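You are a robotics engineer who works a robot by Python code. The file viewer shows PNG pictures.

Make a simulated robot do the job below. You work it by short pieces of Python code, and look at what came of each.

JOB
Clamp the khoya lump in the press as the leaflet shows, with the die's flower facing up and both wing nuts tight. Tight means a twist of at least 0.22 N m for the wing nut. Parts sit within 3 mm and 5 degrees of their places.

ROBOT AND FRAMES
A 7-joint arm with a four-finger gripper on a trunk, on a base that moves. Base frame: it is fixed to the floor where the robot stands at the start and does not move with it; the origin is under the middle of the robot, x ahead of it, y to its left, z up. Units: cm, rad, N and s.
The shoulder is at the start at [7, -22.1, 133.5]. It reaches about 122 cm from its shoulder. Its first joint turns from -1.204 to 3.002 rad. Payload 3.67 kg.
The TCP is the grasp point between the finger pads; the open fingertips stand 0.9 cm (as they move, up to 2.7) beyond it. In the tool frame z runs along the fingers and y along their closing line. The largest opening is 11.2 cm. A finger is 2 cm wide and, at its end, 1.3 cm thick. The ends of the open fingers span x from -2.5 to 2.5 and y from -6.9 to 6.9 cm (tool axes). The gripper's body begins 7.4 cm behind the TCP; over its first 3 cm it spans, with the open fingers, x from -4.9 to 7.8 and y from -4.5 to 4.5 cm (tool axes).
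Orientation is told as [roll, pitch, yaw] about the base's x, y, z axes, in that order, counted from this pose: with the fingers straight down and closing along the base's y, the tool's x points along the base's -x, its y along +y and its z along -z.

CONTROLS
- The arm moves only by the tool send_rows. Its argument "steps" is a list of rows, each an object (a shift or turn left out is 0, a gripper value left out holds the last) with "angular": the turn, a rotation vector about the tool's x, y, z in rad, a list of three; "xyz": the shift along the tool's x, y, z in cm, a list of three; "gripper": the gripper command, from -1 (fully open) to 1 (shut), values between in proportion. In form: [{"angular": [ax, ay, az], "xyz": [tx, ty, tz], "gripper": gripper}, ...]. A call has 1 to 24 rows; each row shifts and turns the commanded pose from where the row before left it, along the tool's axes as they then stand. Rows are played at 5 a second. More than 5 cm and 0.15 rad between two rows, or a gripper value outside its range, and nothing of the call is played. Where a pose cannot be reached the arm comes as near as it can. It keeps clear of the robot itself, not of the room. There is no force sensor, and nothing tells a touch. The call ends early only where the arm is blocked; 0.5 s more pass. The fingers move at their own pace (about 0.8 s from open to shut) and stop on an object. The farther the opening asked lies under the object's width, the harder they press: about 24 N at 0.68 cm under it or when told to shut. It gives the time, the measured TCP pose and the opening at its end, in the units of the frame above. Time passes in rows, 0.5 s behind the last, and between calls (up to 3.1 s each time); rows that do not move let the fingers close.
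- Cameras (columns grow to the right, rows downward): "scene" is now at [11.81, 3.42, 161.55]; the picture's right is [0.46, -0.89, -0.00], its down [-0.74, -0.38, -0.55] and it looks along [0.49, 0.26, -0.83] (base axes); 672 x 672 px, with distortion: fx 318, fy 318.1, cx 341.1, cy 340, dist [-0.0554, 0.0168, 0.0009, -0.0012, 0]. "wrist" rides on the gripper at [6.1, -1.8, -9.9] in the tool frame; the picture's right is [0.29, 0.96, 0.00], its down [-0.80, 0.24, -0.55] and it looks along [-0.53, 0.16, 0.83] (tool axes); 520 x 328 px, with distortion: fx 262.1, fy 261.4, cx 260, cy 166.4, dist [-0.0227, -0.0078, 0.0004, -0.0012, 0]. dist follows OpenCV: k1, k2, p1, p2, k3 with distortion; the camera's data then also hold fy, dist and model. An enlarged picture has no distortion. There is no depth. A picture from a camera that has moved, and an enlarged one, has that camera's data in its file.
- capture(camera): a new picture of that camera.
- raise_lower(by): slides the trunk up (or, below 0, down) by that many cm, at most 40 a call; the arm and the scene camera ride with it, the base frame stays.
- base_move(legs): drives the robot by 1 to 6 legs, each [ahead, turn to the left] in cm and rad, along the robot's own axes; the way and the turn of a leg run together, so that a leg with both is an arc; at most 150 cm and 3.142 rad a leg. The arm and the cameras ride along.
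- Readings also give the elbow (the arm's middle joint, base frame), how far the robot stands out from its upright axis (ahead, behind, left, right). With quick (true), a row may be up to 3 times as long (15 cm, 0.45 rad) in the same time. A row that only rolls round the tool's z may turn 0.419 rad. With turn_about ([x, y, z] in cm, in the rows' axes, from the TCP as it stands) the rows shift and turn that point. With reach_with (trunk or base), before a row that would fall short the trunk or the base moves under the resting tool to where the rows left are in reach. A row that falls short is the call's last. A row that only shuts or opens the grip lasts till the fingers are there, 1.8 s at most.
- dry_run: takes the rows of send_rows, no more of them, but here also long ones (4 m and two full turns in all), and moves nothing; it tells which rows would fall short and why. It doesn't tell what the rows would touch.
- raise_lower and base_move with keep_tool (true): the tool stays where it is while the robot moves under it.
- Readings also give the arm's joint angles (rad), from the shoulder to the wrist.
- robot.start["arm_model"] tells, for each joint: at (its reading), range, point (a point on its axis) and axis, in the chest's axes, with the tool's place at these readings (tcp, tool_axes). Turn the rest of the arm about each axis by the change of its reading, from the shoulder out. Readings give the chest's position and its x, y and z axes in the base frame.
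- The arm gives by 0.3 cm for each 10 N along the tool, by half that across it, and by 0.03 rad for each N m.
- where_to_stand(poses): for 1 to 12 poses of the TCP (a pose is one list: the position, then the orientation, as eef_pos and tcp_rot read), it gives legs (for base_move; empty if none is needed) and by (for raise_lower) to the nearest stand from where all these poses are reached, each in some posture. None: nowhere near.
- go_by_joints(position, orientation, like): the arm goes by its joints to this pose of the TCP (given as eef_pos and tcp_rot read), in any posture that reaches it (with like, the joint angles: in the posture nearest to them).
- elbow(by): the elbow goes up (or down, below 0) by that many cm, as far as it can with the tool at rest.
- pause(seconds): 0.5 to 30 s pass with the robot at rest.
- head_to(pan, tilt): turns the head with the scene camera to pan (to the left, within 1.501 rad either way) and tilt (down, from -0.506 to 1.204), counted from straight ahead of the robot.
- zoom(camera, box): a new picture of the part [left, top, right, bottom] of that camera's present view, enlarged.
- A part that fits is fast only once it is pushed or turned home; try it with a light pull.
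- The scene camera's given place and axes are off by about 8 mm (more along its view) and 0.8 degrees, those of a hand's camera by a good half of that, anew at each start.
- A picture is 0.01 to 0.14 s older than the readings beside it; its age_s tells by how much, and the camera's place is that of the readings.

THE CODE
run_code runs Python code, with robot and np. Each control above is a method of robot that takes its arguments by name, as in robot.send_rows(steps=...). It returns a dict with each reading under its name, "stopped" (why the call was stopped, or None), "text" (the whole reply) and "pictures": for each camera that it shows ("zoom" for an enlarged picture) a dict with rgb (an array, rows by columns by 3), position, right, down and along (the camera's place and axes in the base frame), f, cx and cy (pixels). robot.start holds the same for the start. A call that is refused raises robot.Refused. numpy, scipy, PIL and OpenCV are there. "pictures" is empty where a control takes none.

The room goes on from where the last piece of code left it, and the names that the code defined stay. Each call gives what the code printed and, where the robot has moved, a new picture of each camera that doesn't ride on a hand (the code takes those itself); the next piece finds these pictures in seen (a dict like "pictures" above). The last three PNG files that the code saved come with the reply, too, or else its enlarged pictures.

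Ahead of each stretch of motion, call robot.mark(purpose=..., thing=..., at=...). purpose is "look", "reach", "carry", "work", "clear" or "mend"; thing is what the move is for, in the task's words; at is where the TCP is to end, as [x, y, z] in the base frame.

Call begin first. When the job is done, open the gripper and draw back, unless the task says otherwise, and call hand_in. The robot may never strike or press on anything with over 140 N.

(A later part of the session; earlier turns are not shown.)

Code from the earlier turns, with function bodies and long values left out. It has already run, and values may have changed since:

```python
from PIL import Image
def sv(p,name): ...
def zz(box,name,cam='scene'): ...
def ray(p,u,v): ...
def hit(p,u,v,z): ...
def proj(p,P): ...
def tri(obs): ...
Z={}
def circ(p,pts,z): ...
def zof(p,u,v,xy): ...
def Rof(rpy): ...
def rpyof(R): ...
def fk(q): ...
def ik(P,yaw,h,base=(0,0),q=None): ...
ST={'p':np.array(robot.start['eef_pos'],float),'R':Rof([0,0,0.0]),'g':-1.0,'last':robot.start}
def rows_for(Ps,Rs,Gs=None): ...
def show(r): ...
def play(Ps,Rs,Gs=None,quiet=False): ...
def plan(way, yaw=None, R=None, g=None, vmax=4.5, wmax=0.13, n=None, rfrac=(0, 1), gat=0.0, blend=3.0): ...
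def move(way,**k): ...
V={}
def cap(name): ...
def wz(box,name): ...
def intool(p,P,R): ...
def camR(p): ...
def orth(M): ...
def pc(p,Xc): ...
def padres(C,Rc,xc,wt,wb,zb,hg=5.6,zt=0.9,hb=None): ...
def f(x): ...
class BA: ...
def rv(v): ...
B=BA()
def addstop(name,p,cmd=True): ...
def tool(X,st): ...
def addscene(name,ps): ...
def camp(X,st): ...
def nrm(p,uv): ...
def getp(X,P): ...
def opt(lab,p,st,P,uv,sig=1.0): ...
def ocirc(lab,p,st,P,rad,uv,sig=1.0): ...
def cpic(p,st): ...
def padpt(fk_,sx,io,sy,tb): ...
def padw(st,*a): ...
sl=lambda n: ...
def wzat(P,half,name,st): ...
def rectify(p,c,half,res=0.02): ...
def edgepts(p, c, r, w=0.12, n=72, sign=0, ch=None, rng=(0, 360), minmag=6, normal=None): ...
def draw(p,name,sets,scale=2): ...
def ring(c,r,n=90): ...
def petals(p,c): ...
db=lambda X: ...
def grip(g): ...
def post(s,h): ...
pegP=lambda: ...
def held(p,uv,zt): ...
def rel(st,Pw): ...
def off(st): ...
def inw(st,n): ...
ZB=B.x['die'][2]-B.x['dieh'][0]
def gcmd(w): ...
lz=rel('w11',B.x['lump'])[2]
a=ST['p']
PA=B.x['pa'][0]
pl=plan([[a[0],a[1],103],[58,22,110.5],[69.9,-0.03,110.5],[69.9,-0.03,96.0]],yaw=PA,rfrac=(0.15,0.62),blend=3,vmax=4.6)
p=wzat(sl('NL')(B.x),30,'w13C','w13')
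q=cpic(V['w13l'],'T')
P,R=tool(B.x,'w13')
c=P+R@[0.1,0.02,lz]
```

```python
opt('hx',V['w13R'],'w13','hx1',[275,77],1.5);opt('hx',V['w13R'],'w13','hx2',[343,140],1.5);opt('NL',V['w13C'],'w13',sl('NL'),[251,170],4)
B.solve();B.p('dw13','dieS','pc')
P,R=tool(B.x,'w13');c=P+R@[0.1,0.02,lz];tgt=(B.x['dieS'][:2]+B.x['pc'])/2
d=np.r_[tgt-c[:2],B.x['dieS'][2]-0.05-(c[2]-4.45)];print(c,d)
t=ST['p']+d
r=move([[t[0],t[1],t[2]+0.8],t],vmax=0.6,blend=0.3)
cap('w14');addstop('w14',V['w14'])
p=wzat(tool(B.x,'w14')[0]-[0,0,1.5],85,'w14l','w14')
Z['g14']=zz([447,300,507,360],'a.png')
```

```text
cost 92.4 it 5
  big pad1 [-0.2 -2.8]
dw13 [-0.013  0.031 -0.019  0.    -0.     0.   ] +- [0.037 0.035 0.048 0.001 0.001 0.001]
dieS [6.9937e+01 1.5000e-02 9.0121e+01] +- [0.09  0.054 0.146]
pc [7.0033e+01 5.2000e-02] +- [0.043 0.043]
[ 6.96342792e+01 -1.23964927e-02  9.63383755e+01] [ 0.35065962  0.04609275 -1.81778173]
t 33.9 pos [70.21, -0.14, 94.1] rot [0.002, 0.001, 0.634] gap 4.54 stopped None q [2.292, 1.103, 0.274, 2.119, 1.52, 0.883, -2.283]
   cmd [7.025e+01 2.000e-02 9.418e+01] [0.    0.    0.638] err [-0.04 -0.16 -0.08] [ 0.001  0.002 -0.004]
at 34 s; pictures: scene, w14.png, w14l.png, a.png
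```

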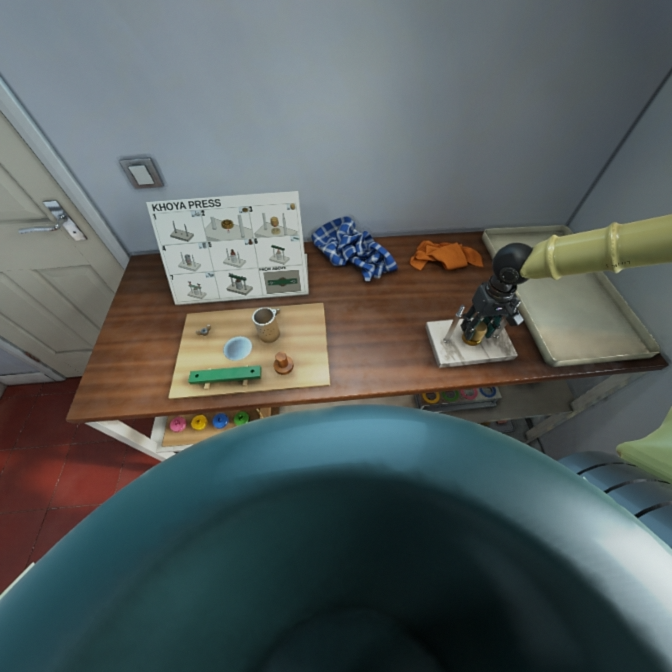

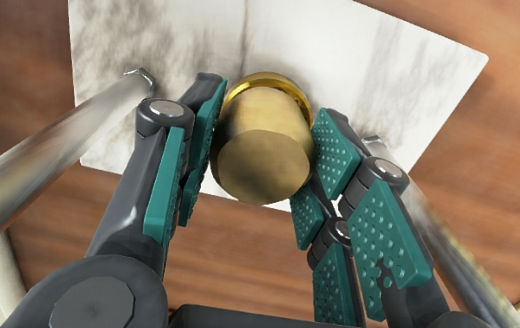

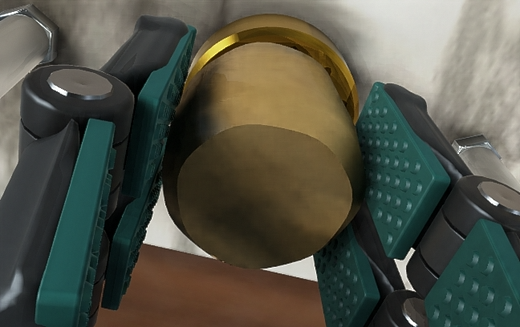

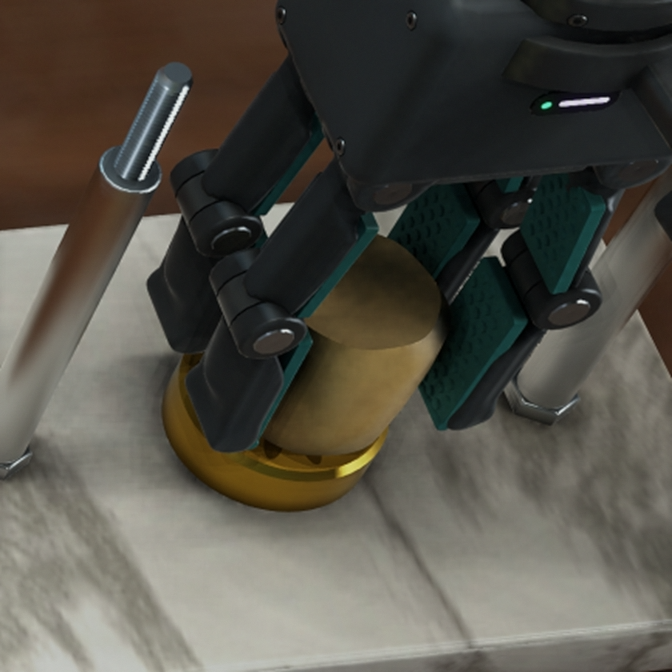

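```python
def landmarks(st,save=True):
    p=wzat(post(-1,'hn')(B.x),30,st+'R',st);print(proj(cpic(p,st),[B.x['hx1'],B.x['hx2']]))
    p=wzat(sl('NL')(B.x),30,st+'C',st);print(proj(cpic(p,st),[sl('NL')(B.x)]))
landmarks('w14')
p=wz([205,62,325,138],'w14d');q=cpic(p,'w14')
P,R=tool(B.x,'w14');c=P+R@[0.1,0.02,lz];print(c,B.x['dieS'])
draw(p,'w14d.png',[proj(q,ring(B.x['dieS']-[0,0,1.58],2.56)),proj(q,ring(B.x['dieS']-[0,0,0.15],2.56)),proj(q,ring(c-[0,0,4.4],1.87)),proj(q,ring(c-[0,0,3.6],2.3))])
```

```text
[[281.61801026  69.52779878]
 [357.55604269 139.14849849]]
[[342.52897975 165.95347089]]
[70.14469991 -0.11294093 94.60263285] [6.99368566e+01 1.49860261e-02 9.01205937e+01]
at 34 s; pictures: w14R.png, w14C.png, w14d.png
```

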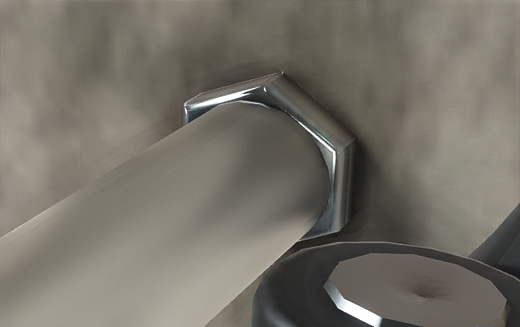

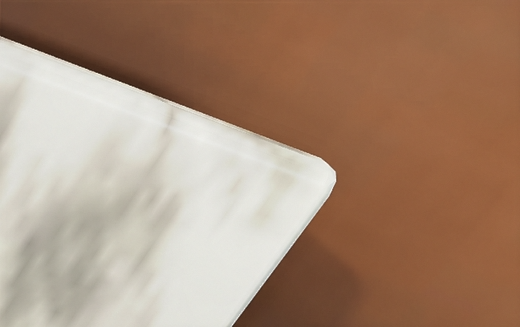

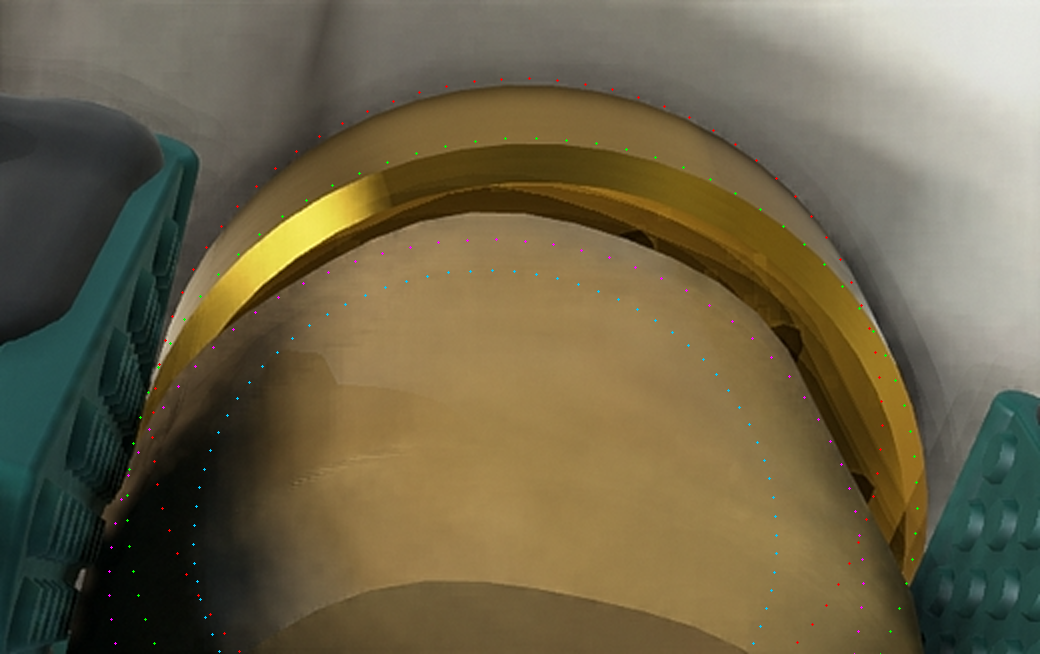

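```python
t=ST['p']+[-0.14,0.17,-0.03]
r=play([t,t],[ST['R']]*2)
cap('w15');addstop('w15',V['w15'])
p=wz([205,62,325,138],'w15d');q=cpic(p,'w15')
P,R=tool(B.x,'w15');c=P+R@[0.1,0.02,lz];print(c,B.x['dieS'])
draw(p,'w15d.png',[proj(q,ring(B.x['dieS']-[0,0,1.58],2.56)),proj(q,ring(B.x['dieS']-[0,0,0.15],2.56)),proj(q,ring(c-[0,0,4.4],1.87)),proj(q,ring(c-[0,0,3.6],2.3))])
Z['g15']=zz([447,300,507,360],'a.png')
```

```text
t 34.4 pos [70.12, -0.04, 94.14] rot [0.002, -0.001, 0.634] gap 4.54 stopped None q [2.292, 1.101, 0.274, 2.122, 1.517, 0.883, -2.278]
   cmd [70.11  0.19 94.15] [0.    0.    0.638] err [ 0.01 -0.23 -0.01] [ 0.002  0.    -0.004]
[7.00259351e+01 8.74331062e-03 9.46108285e+01] [6.99368566e+01 1.49860261e-02 9.01205937e+01]
at 34 s; pictures: scene, w15.png, w15d.png, a.png
```

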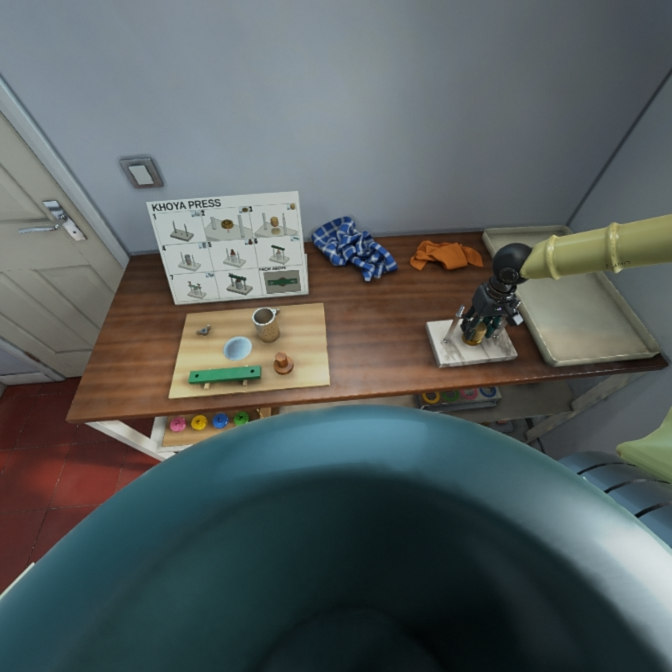

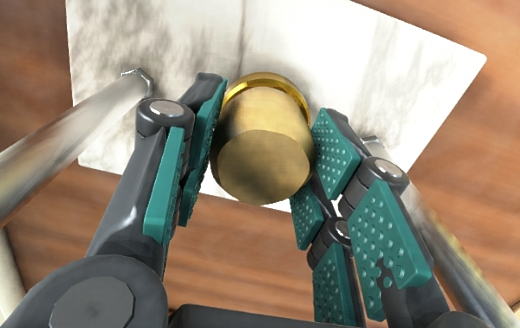

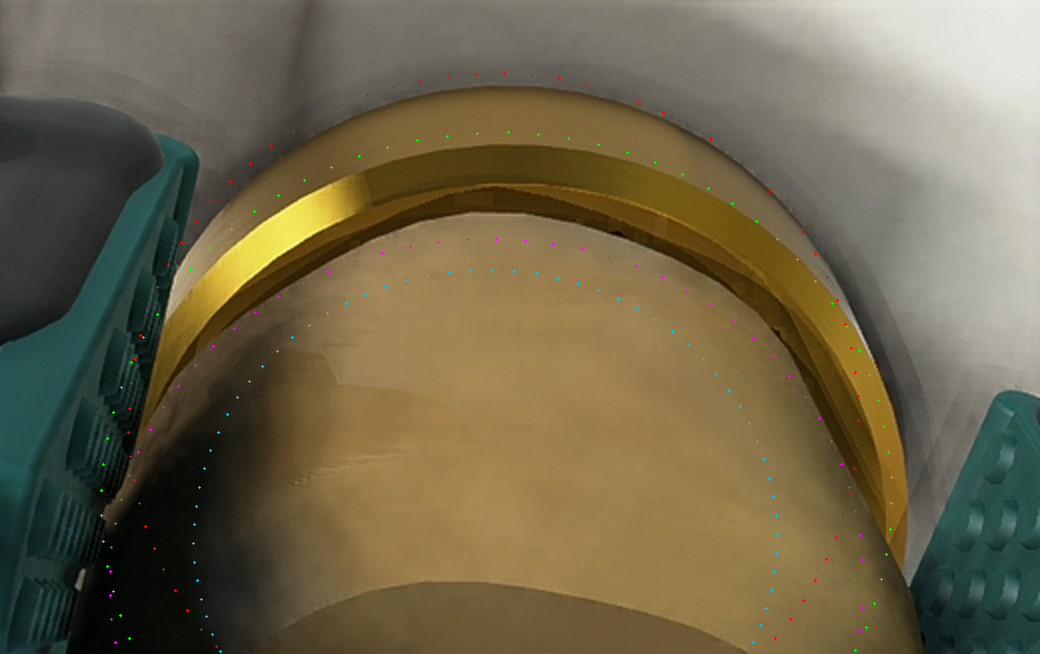

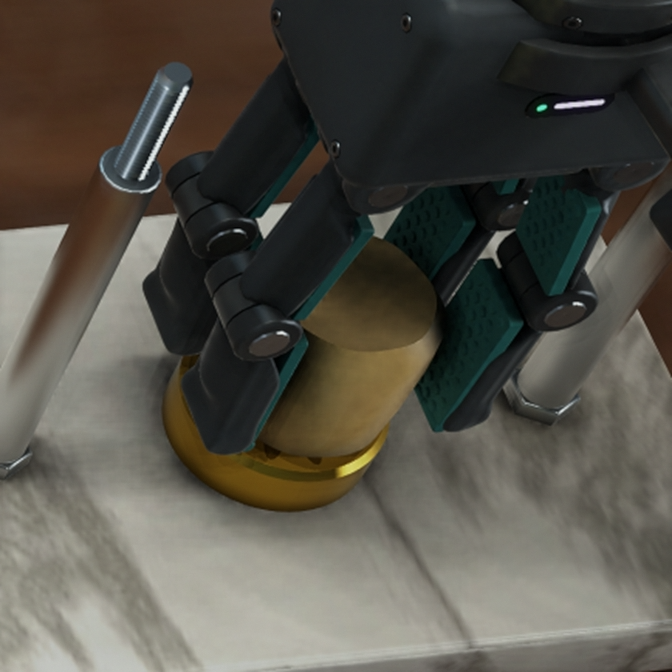

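```python
robot.mark(purpose='clear',thing='khoya lump',at=[70.1,0.1,109])
r=grip(gcmd(6.4))
cap('w16');addstop('w16',V['w16']);p=wz([195,62,335,215],'w16d')
cy=B.x['cyl'];print(cy)
robot.mark(purpose='reach',thing='cylinder',at=[cy[0],cy[1],94.7])
a=ST['p']
pl=plan([[a[0],a[1],109.8],[cy[0]+3,cy[1]-6,107],[cy[0]-0.05,cy[1]-0.05,101]],g=gcmd(8.0),gat=0.4,blend=3,vmax=4.9)
print(len(pl[0]));print(np.array(pl[0]).round(1)[:7])
r=play(*pl)
cap('w17');addstop('w17',V['w17']);p=wzat(cy,70,'w17c','w17')
Z['lumpset']=zz([447,305,502,360],'a.png')
```

```text
t 35.2 pos [70.07, 0.06, 93.85] rot [0.002, -0.001, 0.634] gap 6.4 stopped None q [2.286, 1.1, 0.276, 2.121, 1.517, 0.878, -2.276]
   cmd [70.11  0.19 94.15] [0.    0.    0.638] err [-0.04 -0.13 -0.3 ] [ 0.002  0.    -0.004]
[43.76067714 50.79583712 95.47264135]
18
[[ 70.1   0.2  96. ]
 [ 70.1   0.2  99.7]
 [ 70.1   0.2 104.3]
 [ 69.9   0.7 108.8]
 [ 67.8   4.5 109.5]
 [ 65.7   8.6 109.3]
 [ 63.6  12.7 109. ]]
t 39.2 pos [43.96, 50.82, 100.81] rot [0.0, 0.001, 0.634] gap 7.99 stopped None q [1.986, 0.084, 0.862, 1.761, 1.955, 0.885, -1.728]
   cmd [ 43.71  50.75 101.  ] [0.    0.    0.638] err [ 0.25  0.07 -0.19] [-0.001  0.001 -0.004]
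at 39 s; pictures: scene, w17.png, w17c.png, a.png
```

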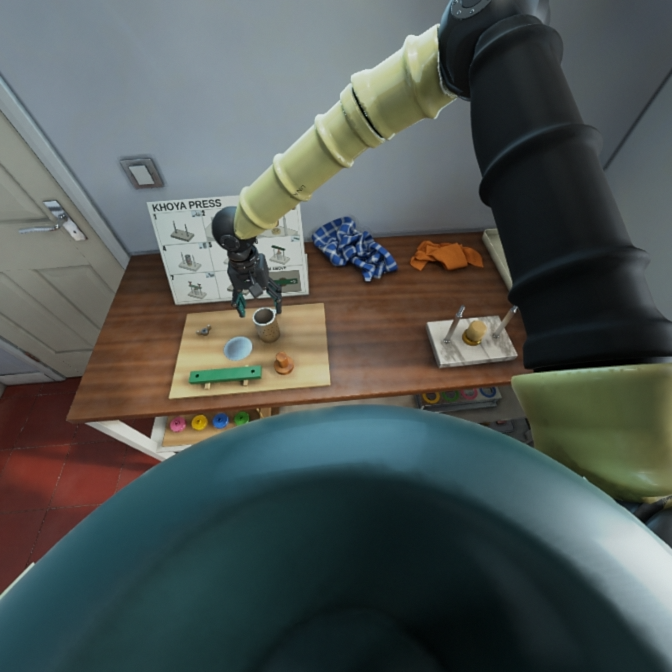

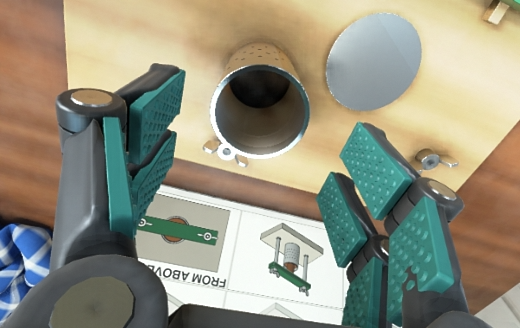

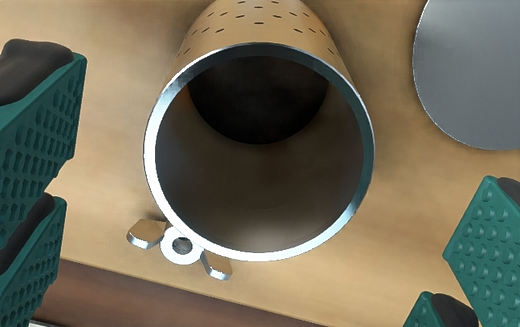

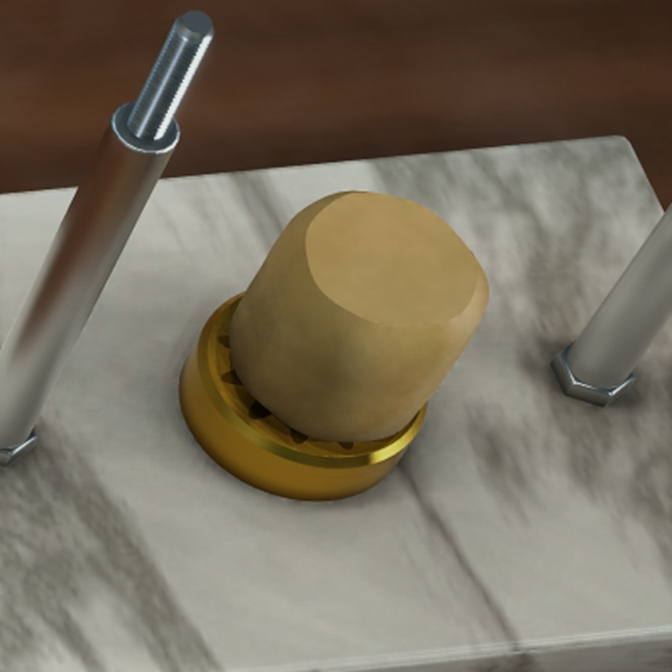

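```python
q=cpic(V['w17c'],'w17')
c0,r0,_=circ(q,[(156,155),(255,55),(362,150),(260,250)],cy[2]);print(c0,r0)
ei=edgepts(q,np.r_[c0,cy[2]],r0,w=0.1,n=36,sign=1);print(len(ei),circ(q,ei,cy[2]))
eo=edgepts(q,np.r_[c0,cy[2]],r0+0.3,w=0.1,n=36);print(len(eo),circ(q,eo,cy[2]))
draw(q,'a.png',[ei,eo])
ocirc('cyli',V['w17c'],'w17','cyl','cylri',ei,1.5)
Z['cyl1']=zz([242,298,292,348],'b.png');q=cpic(Z['cyl1'],'s1')
es=edgepts(q,cy,2.63,w=0.15,n=24,sign=1);print(len(es),circ(q,es,cy[2]));draw(q,'b.png',[es],1.2)
ocirc('cyli',Z['cyl1'],'s1','cyl','cylri',es,1.5)
B.solve();B.p('wc','wr','cyl','cylr','cylri','dw17');print(rel('w17',B.x['cyl']),off('w17'))
wz([195,125,260,177],'w17nB');V['w17nA']=wz([405,140,470,180],'w17nA')
import os
for f_ in('a.png','b.png'): Image.open(f_).save(f_)
```

```text
[43.70569483 50.71065624] 2.642001150905235
29 (array([43.73884775, 50.74474478]), np.float64(2.6777119039337447), np.float64(0.00429278558025505))
35 (array([43.74388786, 50.74333342]), np.float64(2.9491880707140727), np.float64(0.014323538384576498))
18 (array([43.77284528, 50.67767618]), np.float64(2.665498691820642), np.float64(0.005154961392418936))
cost 101.2 it 6
  big pad1 [-0.3 -2.7]
  big cylo [ 0.6  0.1 -0.3 -0.2 -3.5]
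wc [ 5.884 -1.875 -9.198] +- [0.038 0.02  0.11 ]
wr [-0.0052  0.0045 -0.0014] +- [0.001 0.001 0.001]
cyl [43.768 50.706 95.496] +- [0.045 0.053 0.121]
cylr [2.933] +- [0.014]
cylri [2.663] +- [0.009]
dw17 [ 0.039 -0.021 -0.033 -0.    -0.     0.   ] +- [0.037 0.043 0.051 0.001 0.001 0.001]
[ 0.09327312 -0.03760743  5.39567565] [ 0.11428746  0.05415139 -0.10858937]
at 39 s; pictures: w17nA.png, a.png, b.png
```

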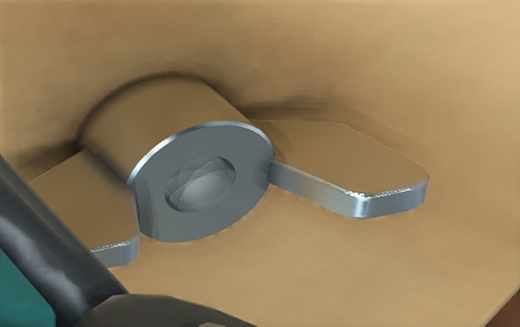

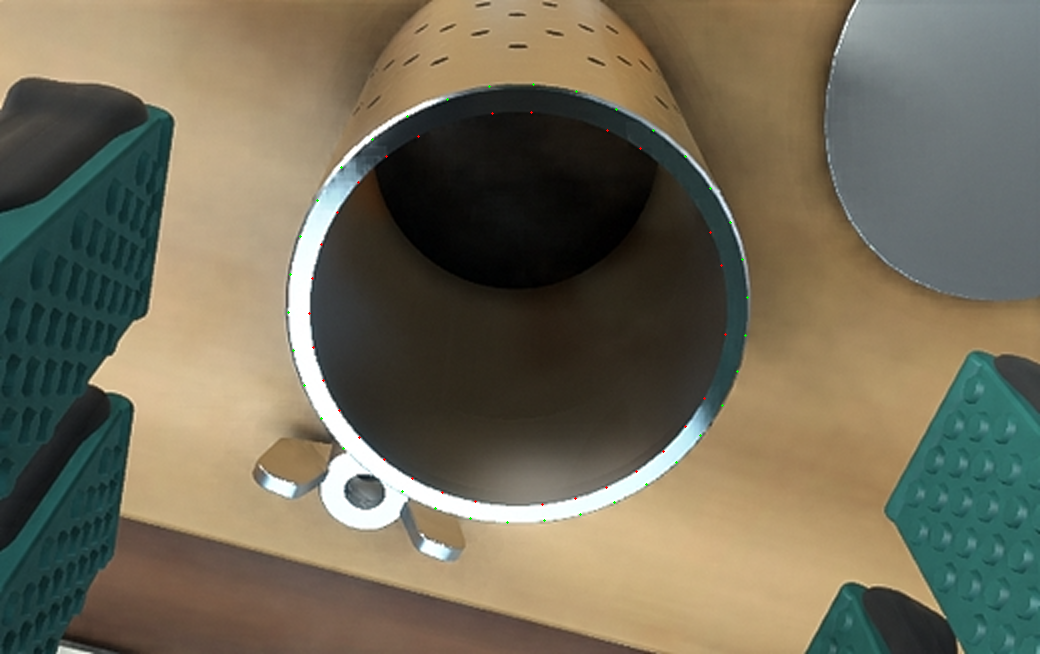

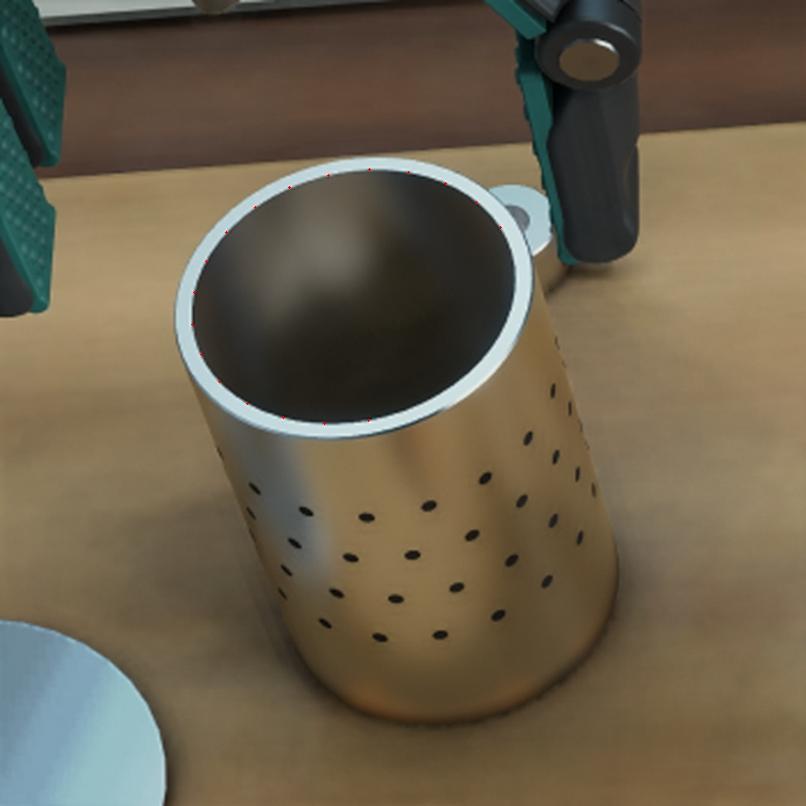

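```python
cy=B.x['cyl'];t=np.r_[cy[:2]-off('w17')[:2],94.7]
r=move([t],vmax=2.5)
cap('w18');addstop('w18',V['w18']);p18=wzat(cy,100,'w18c','w18')
r=grip(gcmd(4.8))
cap('w19');addstop('w19',V['w19']);p19=wzat(cy,100,'w19c','w19')
for p,st in((p18,'w18'),(p19,'w19')):
    zt=rel(st,cy)[2];q=cpic(p,'T')
    e=edgepts(q,np.r_[rel(st,cy)[:2],zt],2.663,w=0.2,n=36,sign=1);print(st,zt,len(e),circ(q,e,zt));draw(q,st+'c.png',[e]);V[st+'e']=e
```

```text
t 40.3 pos [43.78, 50.74, 94.68] rot [0.002, 0.001, 0.634] gap 7.99 stopped None q [1.916, 0.047, 0.808, 1.731, 1.899, 0.817, -1.698]
   cmd [43.65 50.65 94.7 ] [0.    0.    0.638] err [ 0.13  0.09 -0.02] [ 0.001  0.002 -0.004]
t 41.1 pos [43.82, 50.72, 94.71] rot [0.002, 0.001, 0.634] gap 5.81 stopped None q [1.918, 0.047, 0.808, 1.731, 1.899, 0.819, -1.698]
   cmd [43.65 50.65 94.7 ] [0.    0.    0.638] err [0.17 0.07 0.01] [ 0.001  0.002 -0.004]
w18 -0.7953609900046709 30 (array([-0.00954598,  0.02965874]), np.float64(2.6616237786520394), np.float64(0.0029218640809120957))
w19 -0.7752041522445535 31 (array([ 0.01475843, -0.01207703]), np.float64(2.658849898885349), np.float64(0.0032225754034278116))
at 41 s; pictures: scene, w19.png, w18c.png, w19c.png
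```

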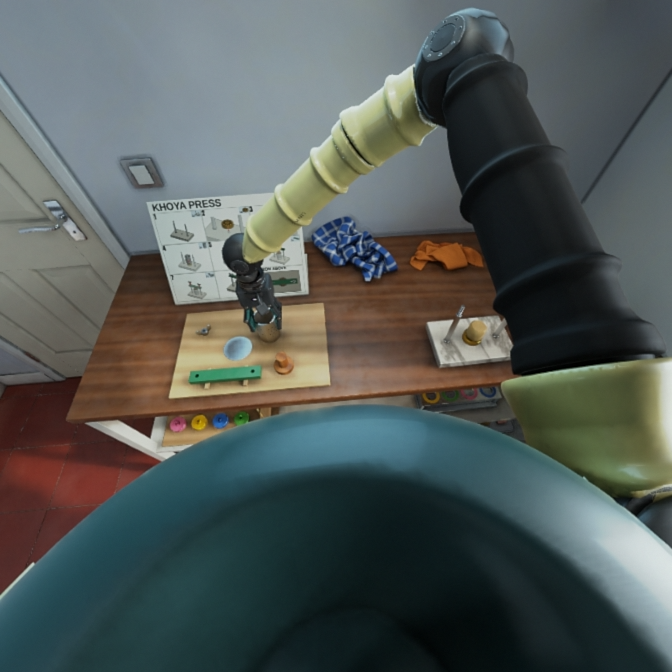

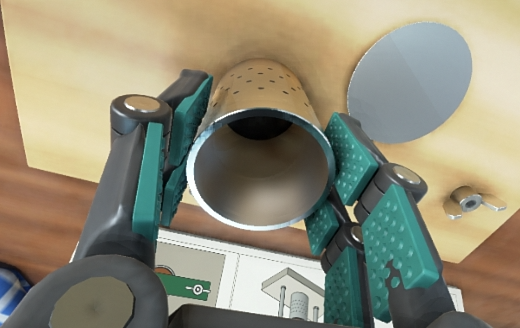

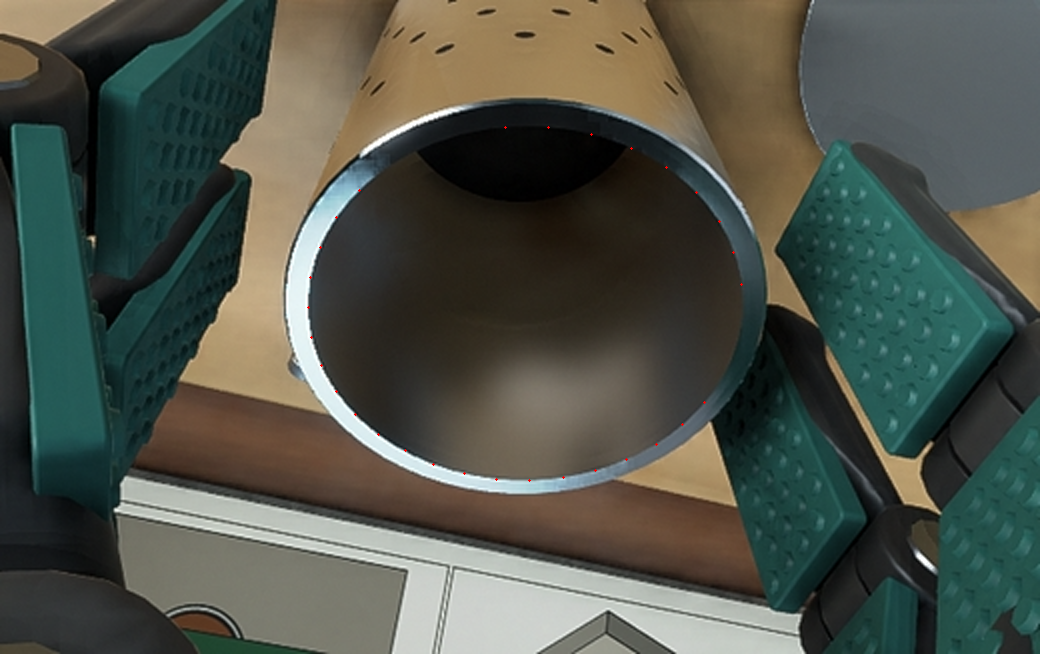

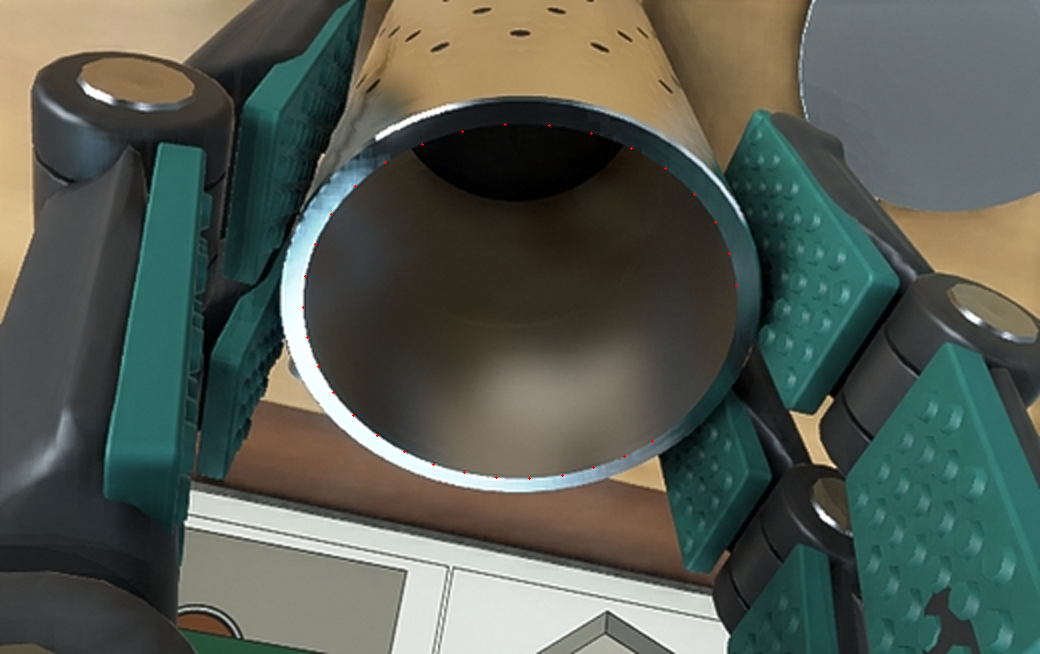

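```python
wz([435,175,515,230],'w19nA')
ocirc('cyli',V['w18c'],'w18','cyl','cylri',V['w18e'],2)
robot.mark(purpose='carry',thing='cylinder',at=[70,0.05,96.4])
a=ST['p']
pl=plan([[a[0],a[1],104],[58,22,113.8],[70.0,0.08,113.8],[70.0,0.08,103.4]],blend=3,vmax=4.6)
print(len(pl[0]));print(np.array(pl[0][-8:]).round(1))
r=play(*pl)
cap('w20');addstop('w20',V['w20'])
p=wz([150,30,370,240],'w20c')
Z['g20']=zz([445,275,535,365],'a.png')
```

```text
19
[[6.200e+01 1.480e+01 1.138e+02]
 [6.410e+01 1.080e+01 1.138e+02]
 [6.630e+01 6.900e+00 1.138e+02]
 [6.840e+01 3.000e+00 1.138e+02]
 [7.000e+01 1.000e-01 1.115e+02]
 [7.000e+01 1.000e-01 1.073e+02]
 [7.000e+01 1.000e-01 1.046e+02]
 [7.000e+01 1.000e-01 1.034e+02]]
t 45.5 pos [69.65, -0.03, 103.23] rot [0.002, 0.001, 0.634] gap 5.81 stopped None q [2.492, 1.206, 0.305, 2.18, 1.607, 1.101, -2.339]
   cmd [7.000e+01 8.000e-02 1.034e+02] [0.    0.    0.638] err [-0.35 -0.11 -0.17] [ 0.001  0.002 -0.004]
at 45 s; pictures: scene, w20.png, w20c.png, a.png
```

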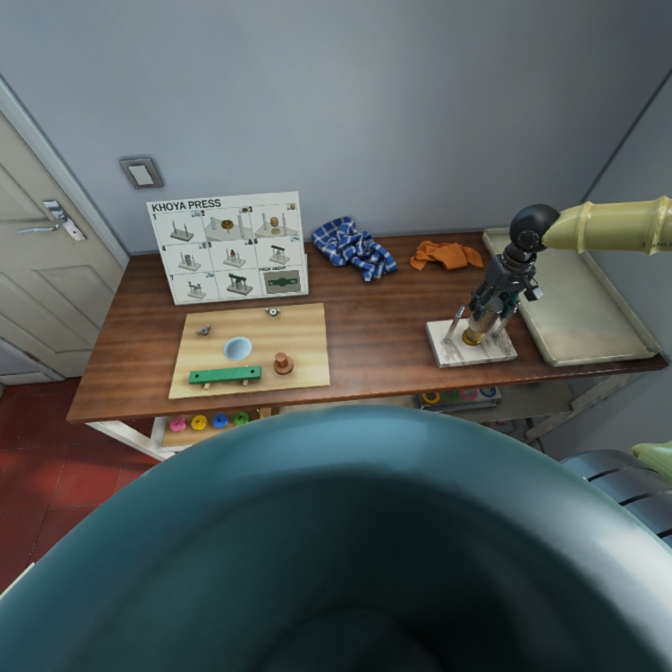

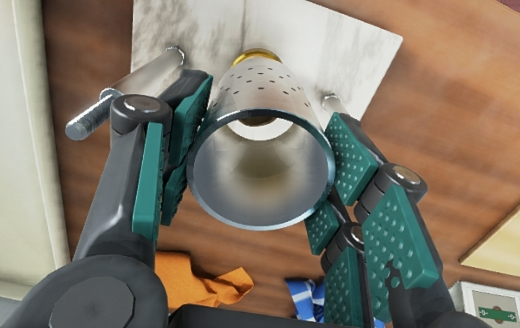

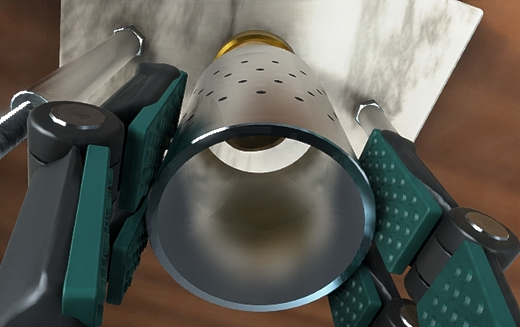

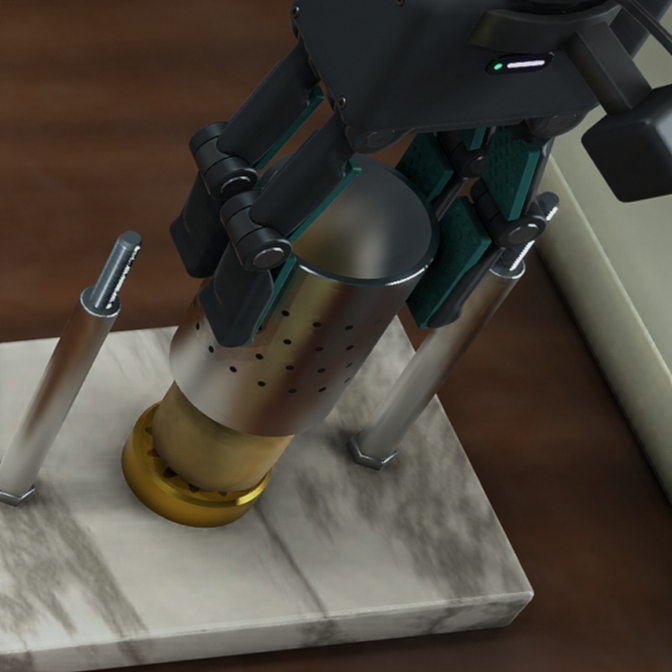

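```python
landmarks('w20')
p=wz([178,40,338,146],'w20d');q=cpic(p,'T')
zb=-0.775+(B.x['cyl'][2]-ZB);print('bottom z in tool',zb)
e1=edgepts(q,np.array([0,0,zb]),2.663,w=0.3,n=24,rng=(110,230),sign=-1);print(len(e1),circ(q,e1,zb))
e2=edgepts(q,np.array([0,0,zb]),2.95,w=0.25,n=24,rng=(-70,40));print(len(e2),circ(q,e2,zb))
print(circ(q,e1,zb)[0],[np.linalg.norm(hit(q,*x,zb)[:2]).round(2) for x in e1],[np.linalg.norm(hit(q,*x,zb)[:2]).round(2) for x in e2])
qw=cpic(p,'w20')
draw(p,'w20d.png',[e1,e2,proj(qw,ring(B.x['dieS']-[0,0,1.58],2.56))])
```

```text
[[274.40098768 103.41735586]
 [320.4260989  150.78185676]]
[[254.93300278 167.72615766]]
bottom z in tool 7.8630885701513815
23 (array([-0.09104412,  0.00769333]), np.float64(2.7053766103203665), np.float64(0.001730482537889302))
24 (array([ 0.14147509, -0.07643222]), np.float64(2.850104884029516), np.float64(0.061612268771198166))
[-0.09104412  0.00769333] [np.float64(2.74), np.float64(2.75), np.float64(2.76), np.float64(2.77), np.float64(2.77), np.float64(2.77), np.float64(2.78), np.float64(2.78), np.float64(2.79), np.float64(2.79), np.float64(2.79), np.float64(2.79), np.float64(2.79), np.float64(2.8), np.float64(2.8), np.float64(2.8), np.float64(2.8), np.float64(2.79), np.float64(2.79), np.float64(2.79), np.float64(2.78), np.float64(2.77), np.float64(2.77)] [np.float64(2.97), np.float64(2.96), np.float64(2.95), np.float64(2.95), np.float64(3.06), np.float64(2.94), np.float64(3.04), np.float64(3.09), np.float64(3.01), np.float64(3.05), np.float64(3.08), np.float64(3.16), np.float64(2.92), np.float64(2.93), np.float64(2.93), np.float64(2.93), np.float64(2.93), np.float64(2.93), np.float64(2.92), np.float64(2.98), np.float64(2.93), np.float64(2.94), np.float64(2.94), np.float64(3.05)]
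at 45 s; pictures: w20R.png, w20C.png, w20d.png
```

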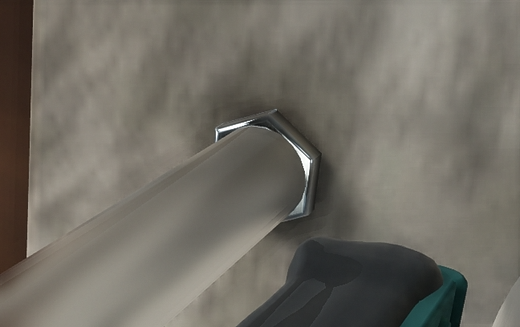

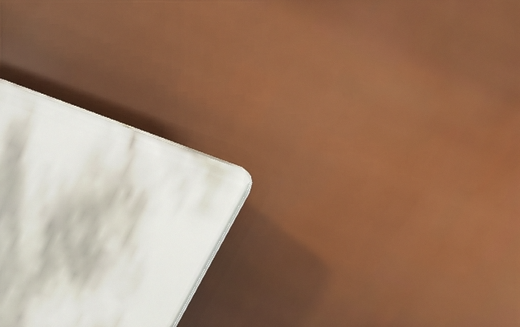

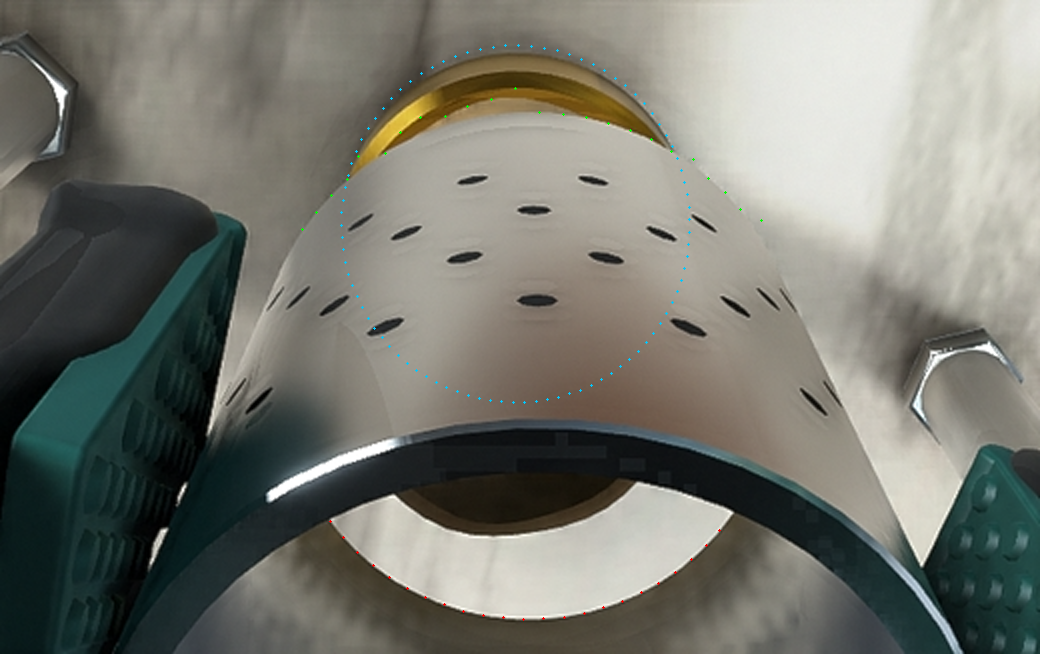

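```python
opt('hx',V['w20R'],'w20','hx1',[274.5,109],1.5);opt('hx',V['w20R'],'w20','hx2',[321,156],1.5);opt('NL',V['w20C'],'w20',sl('NL'),[253,174],4)
opt('hx',V['w14R'],'w14','hx1',[282.5,71],1.5);opt('hx',V['w14R'],'w14','hx2',[357,140],1.5);opt('NL',V['w14C'],'w14',sl('NL'),[338,170],4)
dsb=lambda X:X['dieS']-[0,0,X['dieh'][0]]
B.add('dier2',[2.56],0.05)
for nm,st in(('w14d','w14'),('w20d','w20')):
    q=cpic(V[nm],st);e=edgepts(q,dsb(B.x),2.5,w=0.15,n=14,rng=(150,250) if st=='w14' else (160,240),sign=1);print(st,len(e),[np.linalg.norm(hit(q,*x,dsb(B.x)[2])-dsb(B.x)).round(2) for x in e])
    V[nm+'e']=e
q=cpic(Z['g20'],'s1');e=edgepts(q,dsb(B.x),2.56,w=0.15,n=20,rng=(110,250),sign=1);print(len(e),[np.linalg.norm(hit(q,*x,dsb(B.x)[2])-dsb(B.x)).round(2) for x in e]);Z['g20e']=e
P,R=tool(B.x,'w20');cb=P+R@[0,0,zb]
e2=edgepts(q,cb,2.95,w=0.3,n=20,rng=(110,250));print(len(e2),[np.linalg.norm(hit(q,*x,cb[2])-cb).round(2) for x in e2]);Z['g20e2']=e2
draw(q,'a.png',[e,e2],1.5);draw(V['w20d'],'b.png',[V['w20de']]);draw(V['w14d'],'c.png',[V['w14de']])
```

```text
w14 14 [np.float64(2.58), np.float64(2.48), np.float64(2.59), np.float64(2.52), np.float64(2.44), np.float64(2.37), np.float64(2.55), np.float64(2.54), np.float64(2.54), np.float64(2.53), np.float64(2.52), np.float64(2.52), np.float64(2.52), np.float64(2.51)]
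w20 12 [np.float64(2.57), np.float64(2.54), np.float64(2.53), np.float64(2.52), np.float64(2.51), np.float64(2.5), np.float64(2.49), np.float64(2.48), np.float64(2.48), np.float64(2.48), np.float64(2.48), np.float64(2.47)]
20 [np.float64(2.67), np.float64(2.66), np.float64(2.68), np.float64(2.68), np.float64(2.67), np.float64(2.66), np.float64(2.66), np.float64(2.63), np.float64(2.61), np.float64(2.63), np.float64(2.63), np.float64(2.63), np.float64(2.61), np.float64(2.59), np.float64(2.57), np.float64(2.57), np.float64(2.57), np.float64(2.56), np.float64(2.55), np.float64(2.53)]
19 [np.float64(3.0), np.float64(3.02), np.float64(3.05), np.float64(3.11), np.float64(3.02), np.float64(3.02), np.float64(3.03), np.float64(3.03), np.float64(3.03), np.float64(3.03), np.float64(3.03), np.float64(3.05), np.float64(3.15), np.float64(3.03), np.float64(3.03), np.float64(3.03), np.float64(3.02), np.float64(2.84), np.float64(2.86)]
at 45 s; pictures: a.png, b.png, c.png
```

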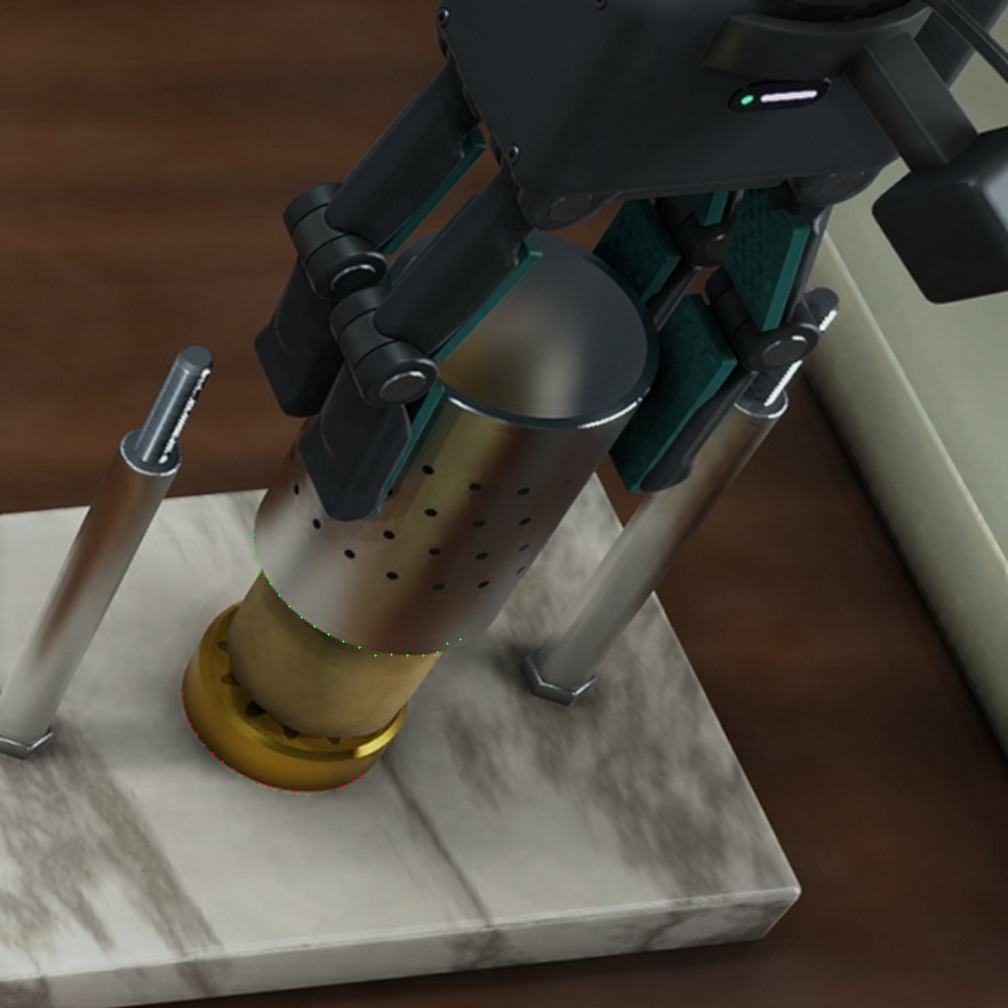

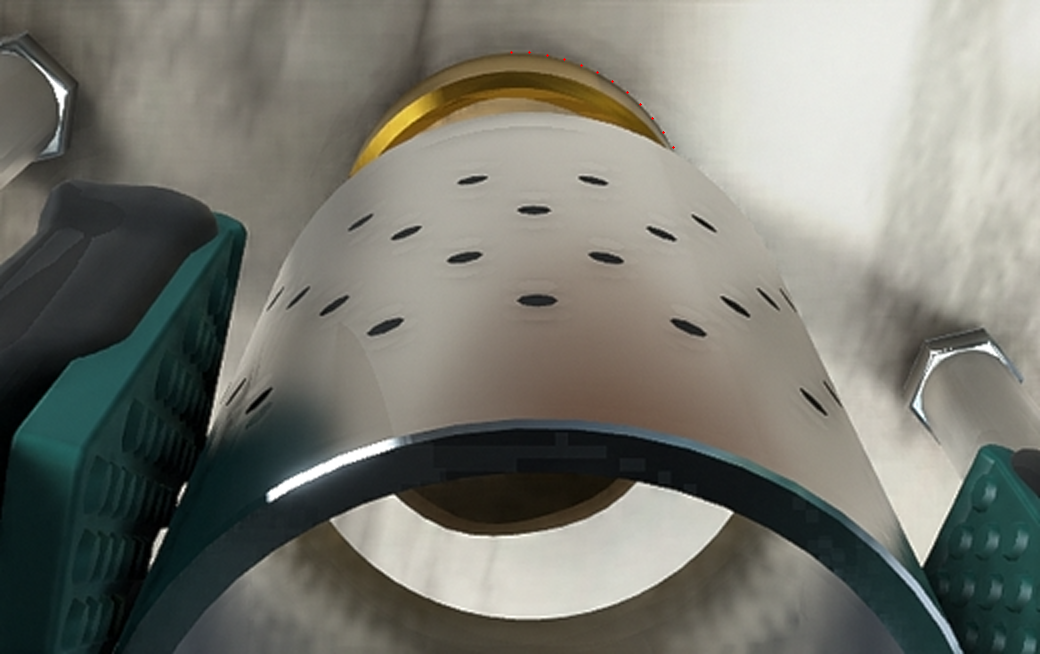

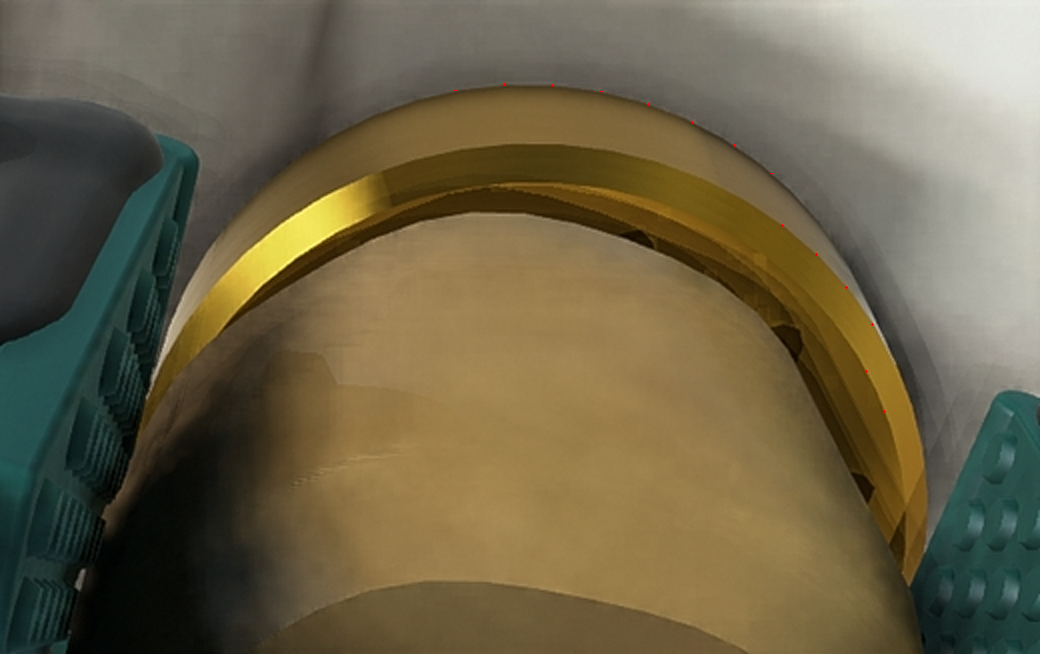

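```python
B.add('cbT',[0,0,zb],[0.04,0.04,0.1])
ocirc('cylb',Z['g20'],'s1',inw('w20','cbT'),'cylr',Z['g20e2'][[0,1,4,5,6,8,10,13,14,15,16]],3)
ocirc('dieb',V['w20d'],'w20',dsb,'dier2',V['w20de'],3)
B.solve();B.p('dw20','dieS','pc','cbT','slabz','dier2')
cb=inw('w20','cbT')(B.x);tgt=(B.x['dieS'][:2]+B.x['pc'])/2
d=np.r_[tgt-cb[:2],B.x['dieS'][2]+0.5-cb[2]];print(cb,tgt,d,off('w20'))
t=ST['p']+d*[0.8,0.8,1]
r=move([[t[0],t[1],ST['p'][2]-0.4],t],vmax=1.0,blend=0.2)
cap('w21');addstop('w21',V['w21']);landmarks('w21')
Z['g21']=zz([447,300,507,360],'a.png')
```

```text
cost 105.4 it 6
  big pad1 [-0.3 -2.7]
  big cylo [ 0.6  0.2 -0.3 -0.3 -3.6]
dw20 [-0.036 -0.043 -0.018 -0.     0.    -0.   ] +- [0.037 0.033 0.054 0.001 0.001 0.001]
dieS [6.9923e+01 1.6000e-02 9.0156e+01] +- [0.062 0.047 0.11 ]
pc [7.0033e+01 5.1000e-02] +- [0.038 0.038]
cbT [-0.008  0.015  7.885] +- [0.036 0.037 0.081]
slabz [88.567] +- [0.101]
dier2 [2.558] +- [0.04]
[6.97101946e+01 1.91185442e-02 9.54473879e+01] [6.99780480e+01 3.37373383e-02] [ 0.2678534   0.01461879 -4.79150866] [-0.27486362 -0.0768159  -0.06811527]
t 47.7 pos [70.19, 0.06, 98.55] rot [-0.002, 0.002, 0.636] gap 5.81 stopped None q [2.374, 1.169, 0.311, 2.149, 1.555, 1.005, -2.316]
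   cmd [7.021e+01 9.000e-02 9.861e+01] [0.    0.    0.638] err [-0.02 -0.03 -0.06] [-0.003  0.    -0.002]
[[277.66090459  89.5405951 ]
 [335.39855964 146.7717304 ]]
[[252.57652798 168.47245359]]
at 48 s; pictures: scene, w21R.png, w21C.png, a.png
```

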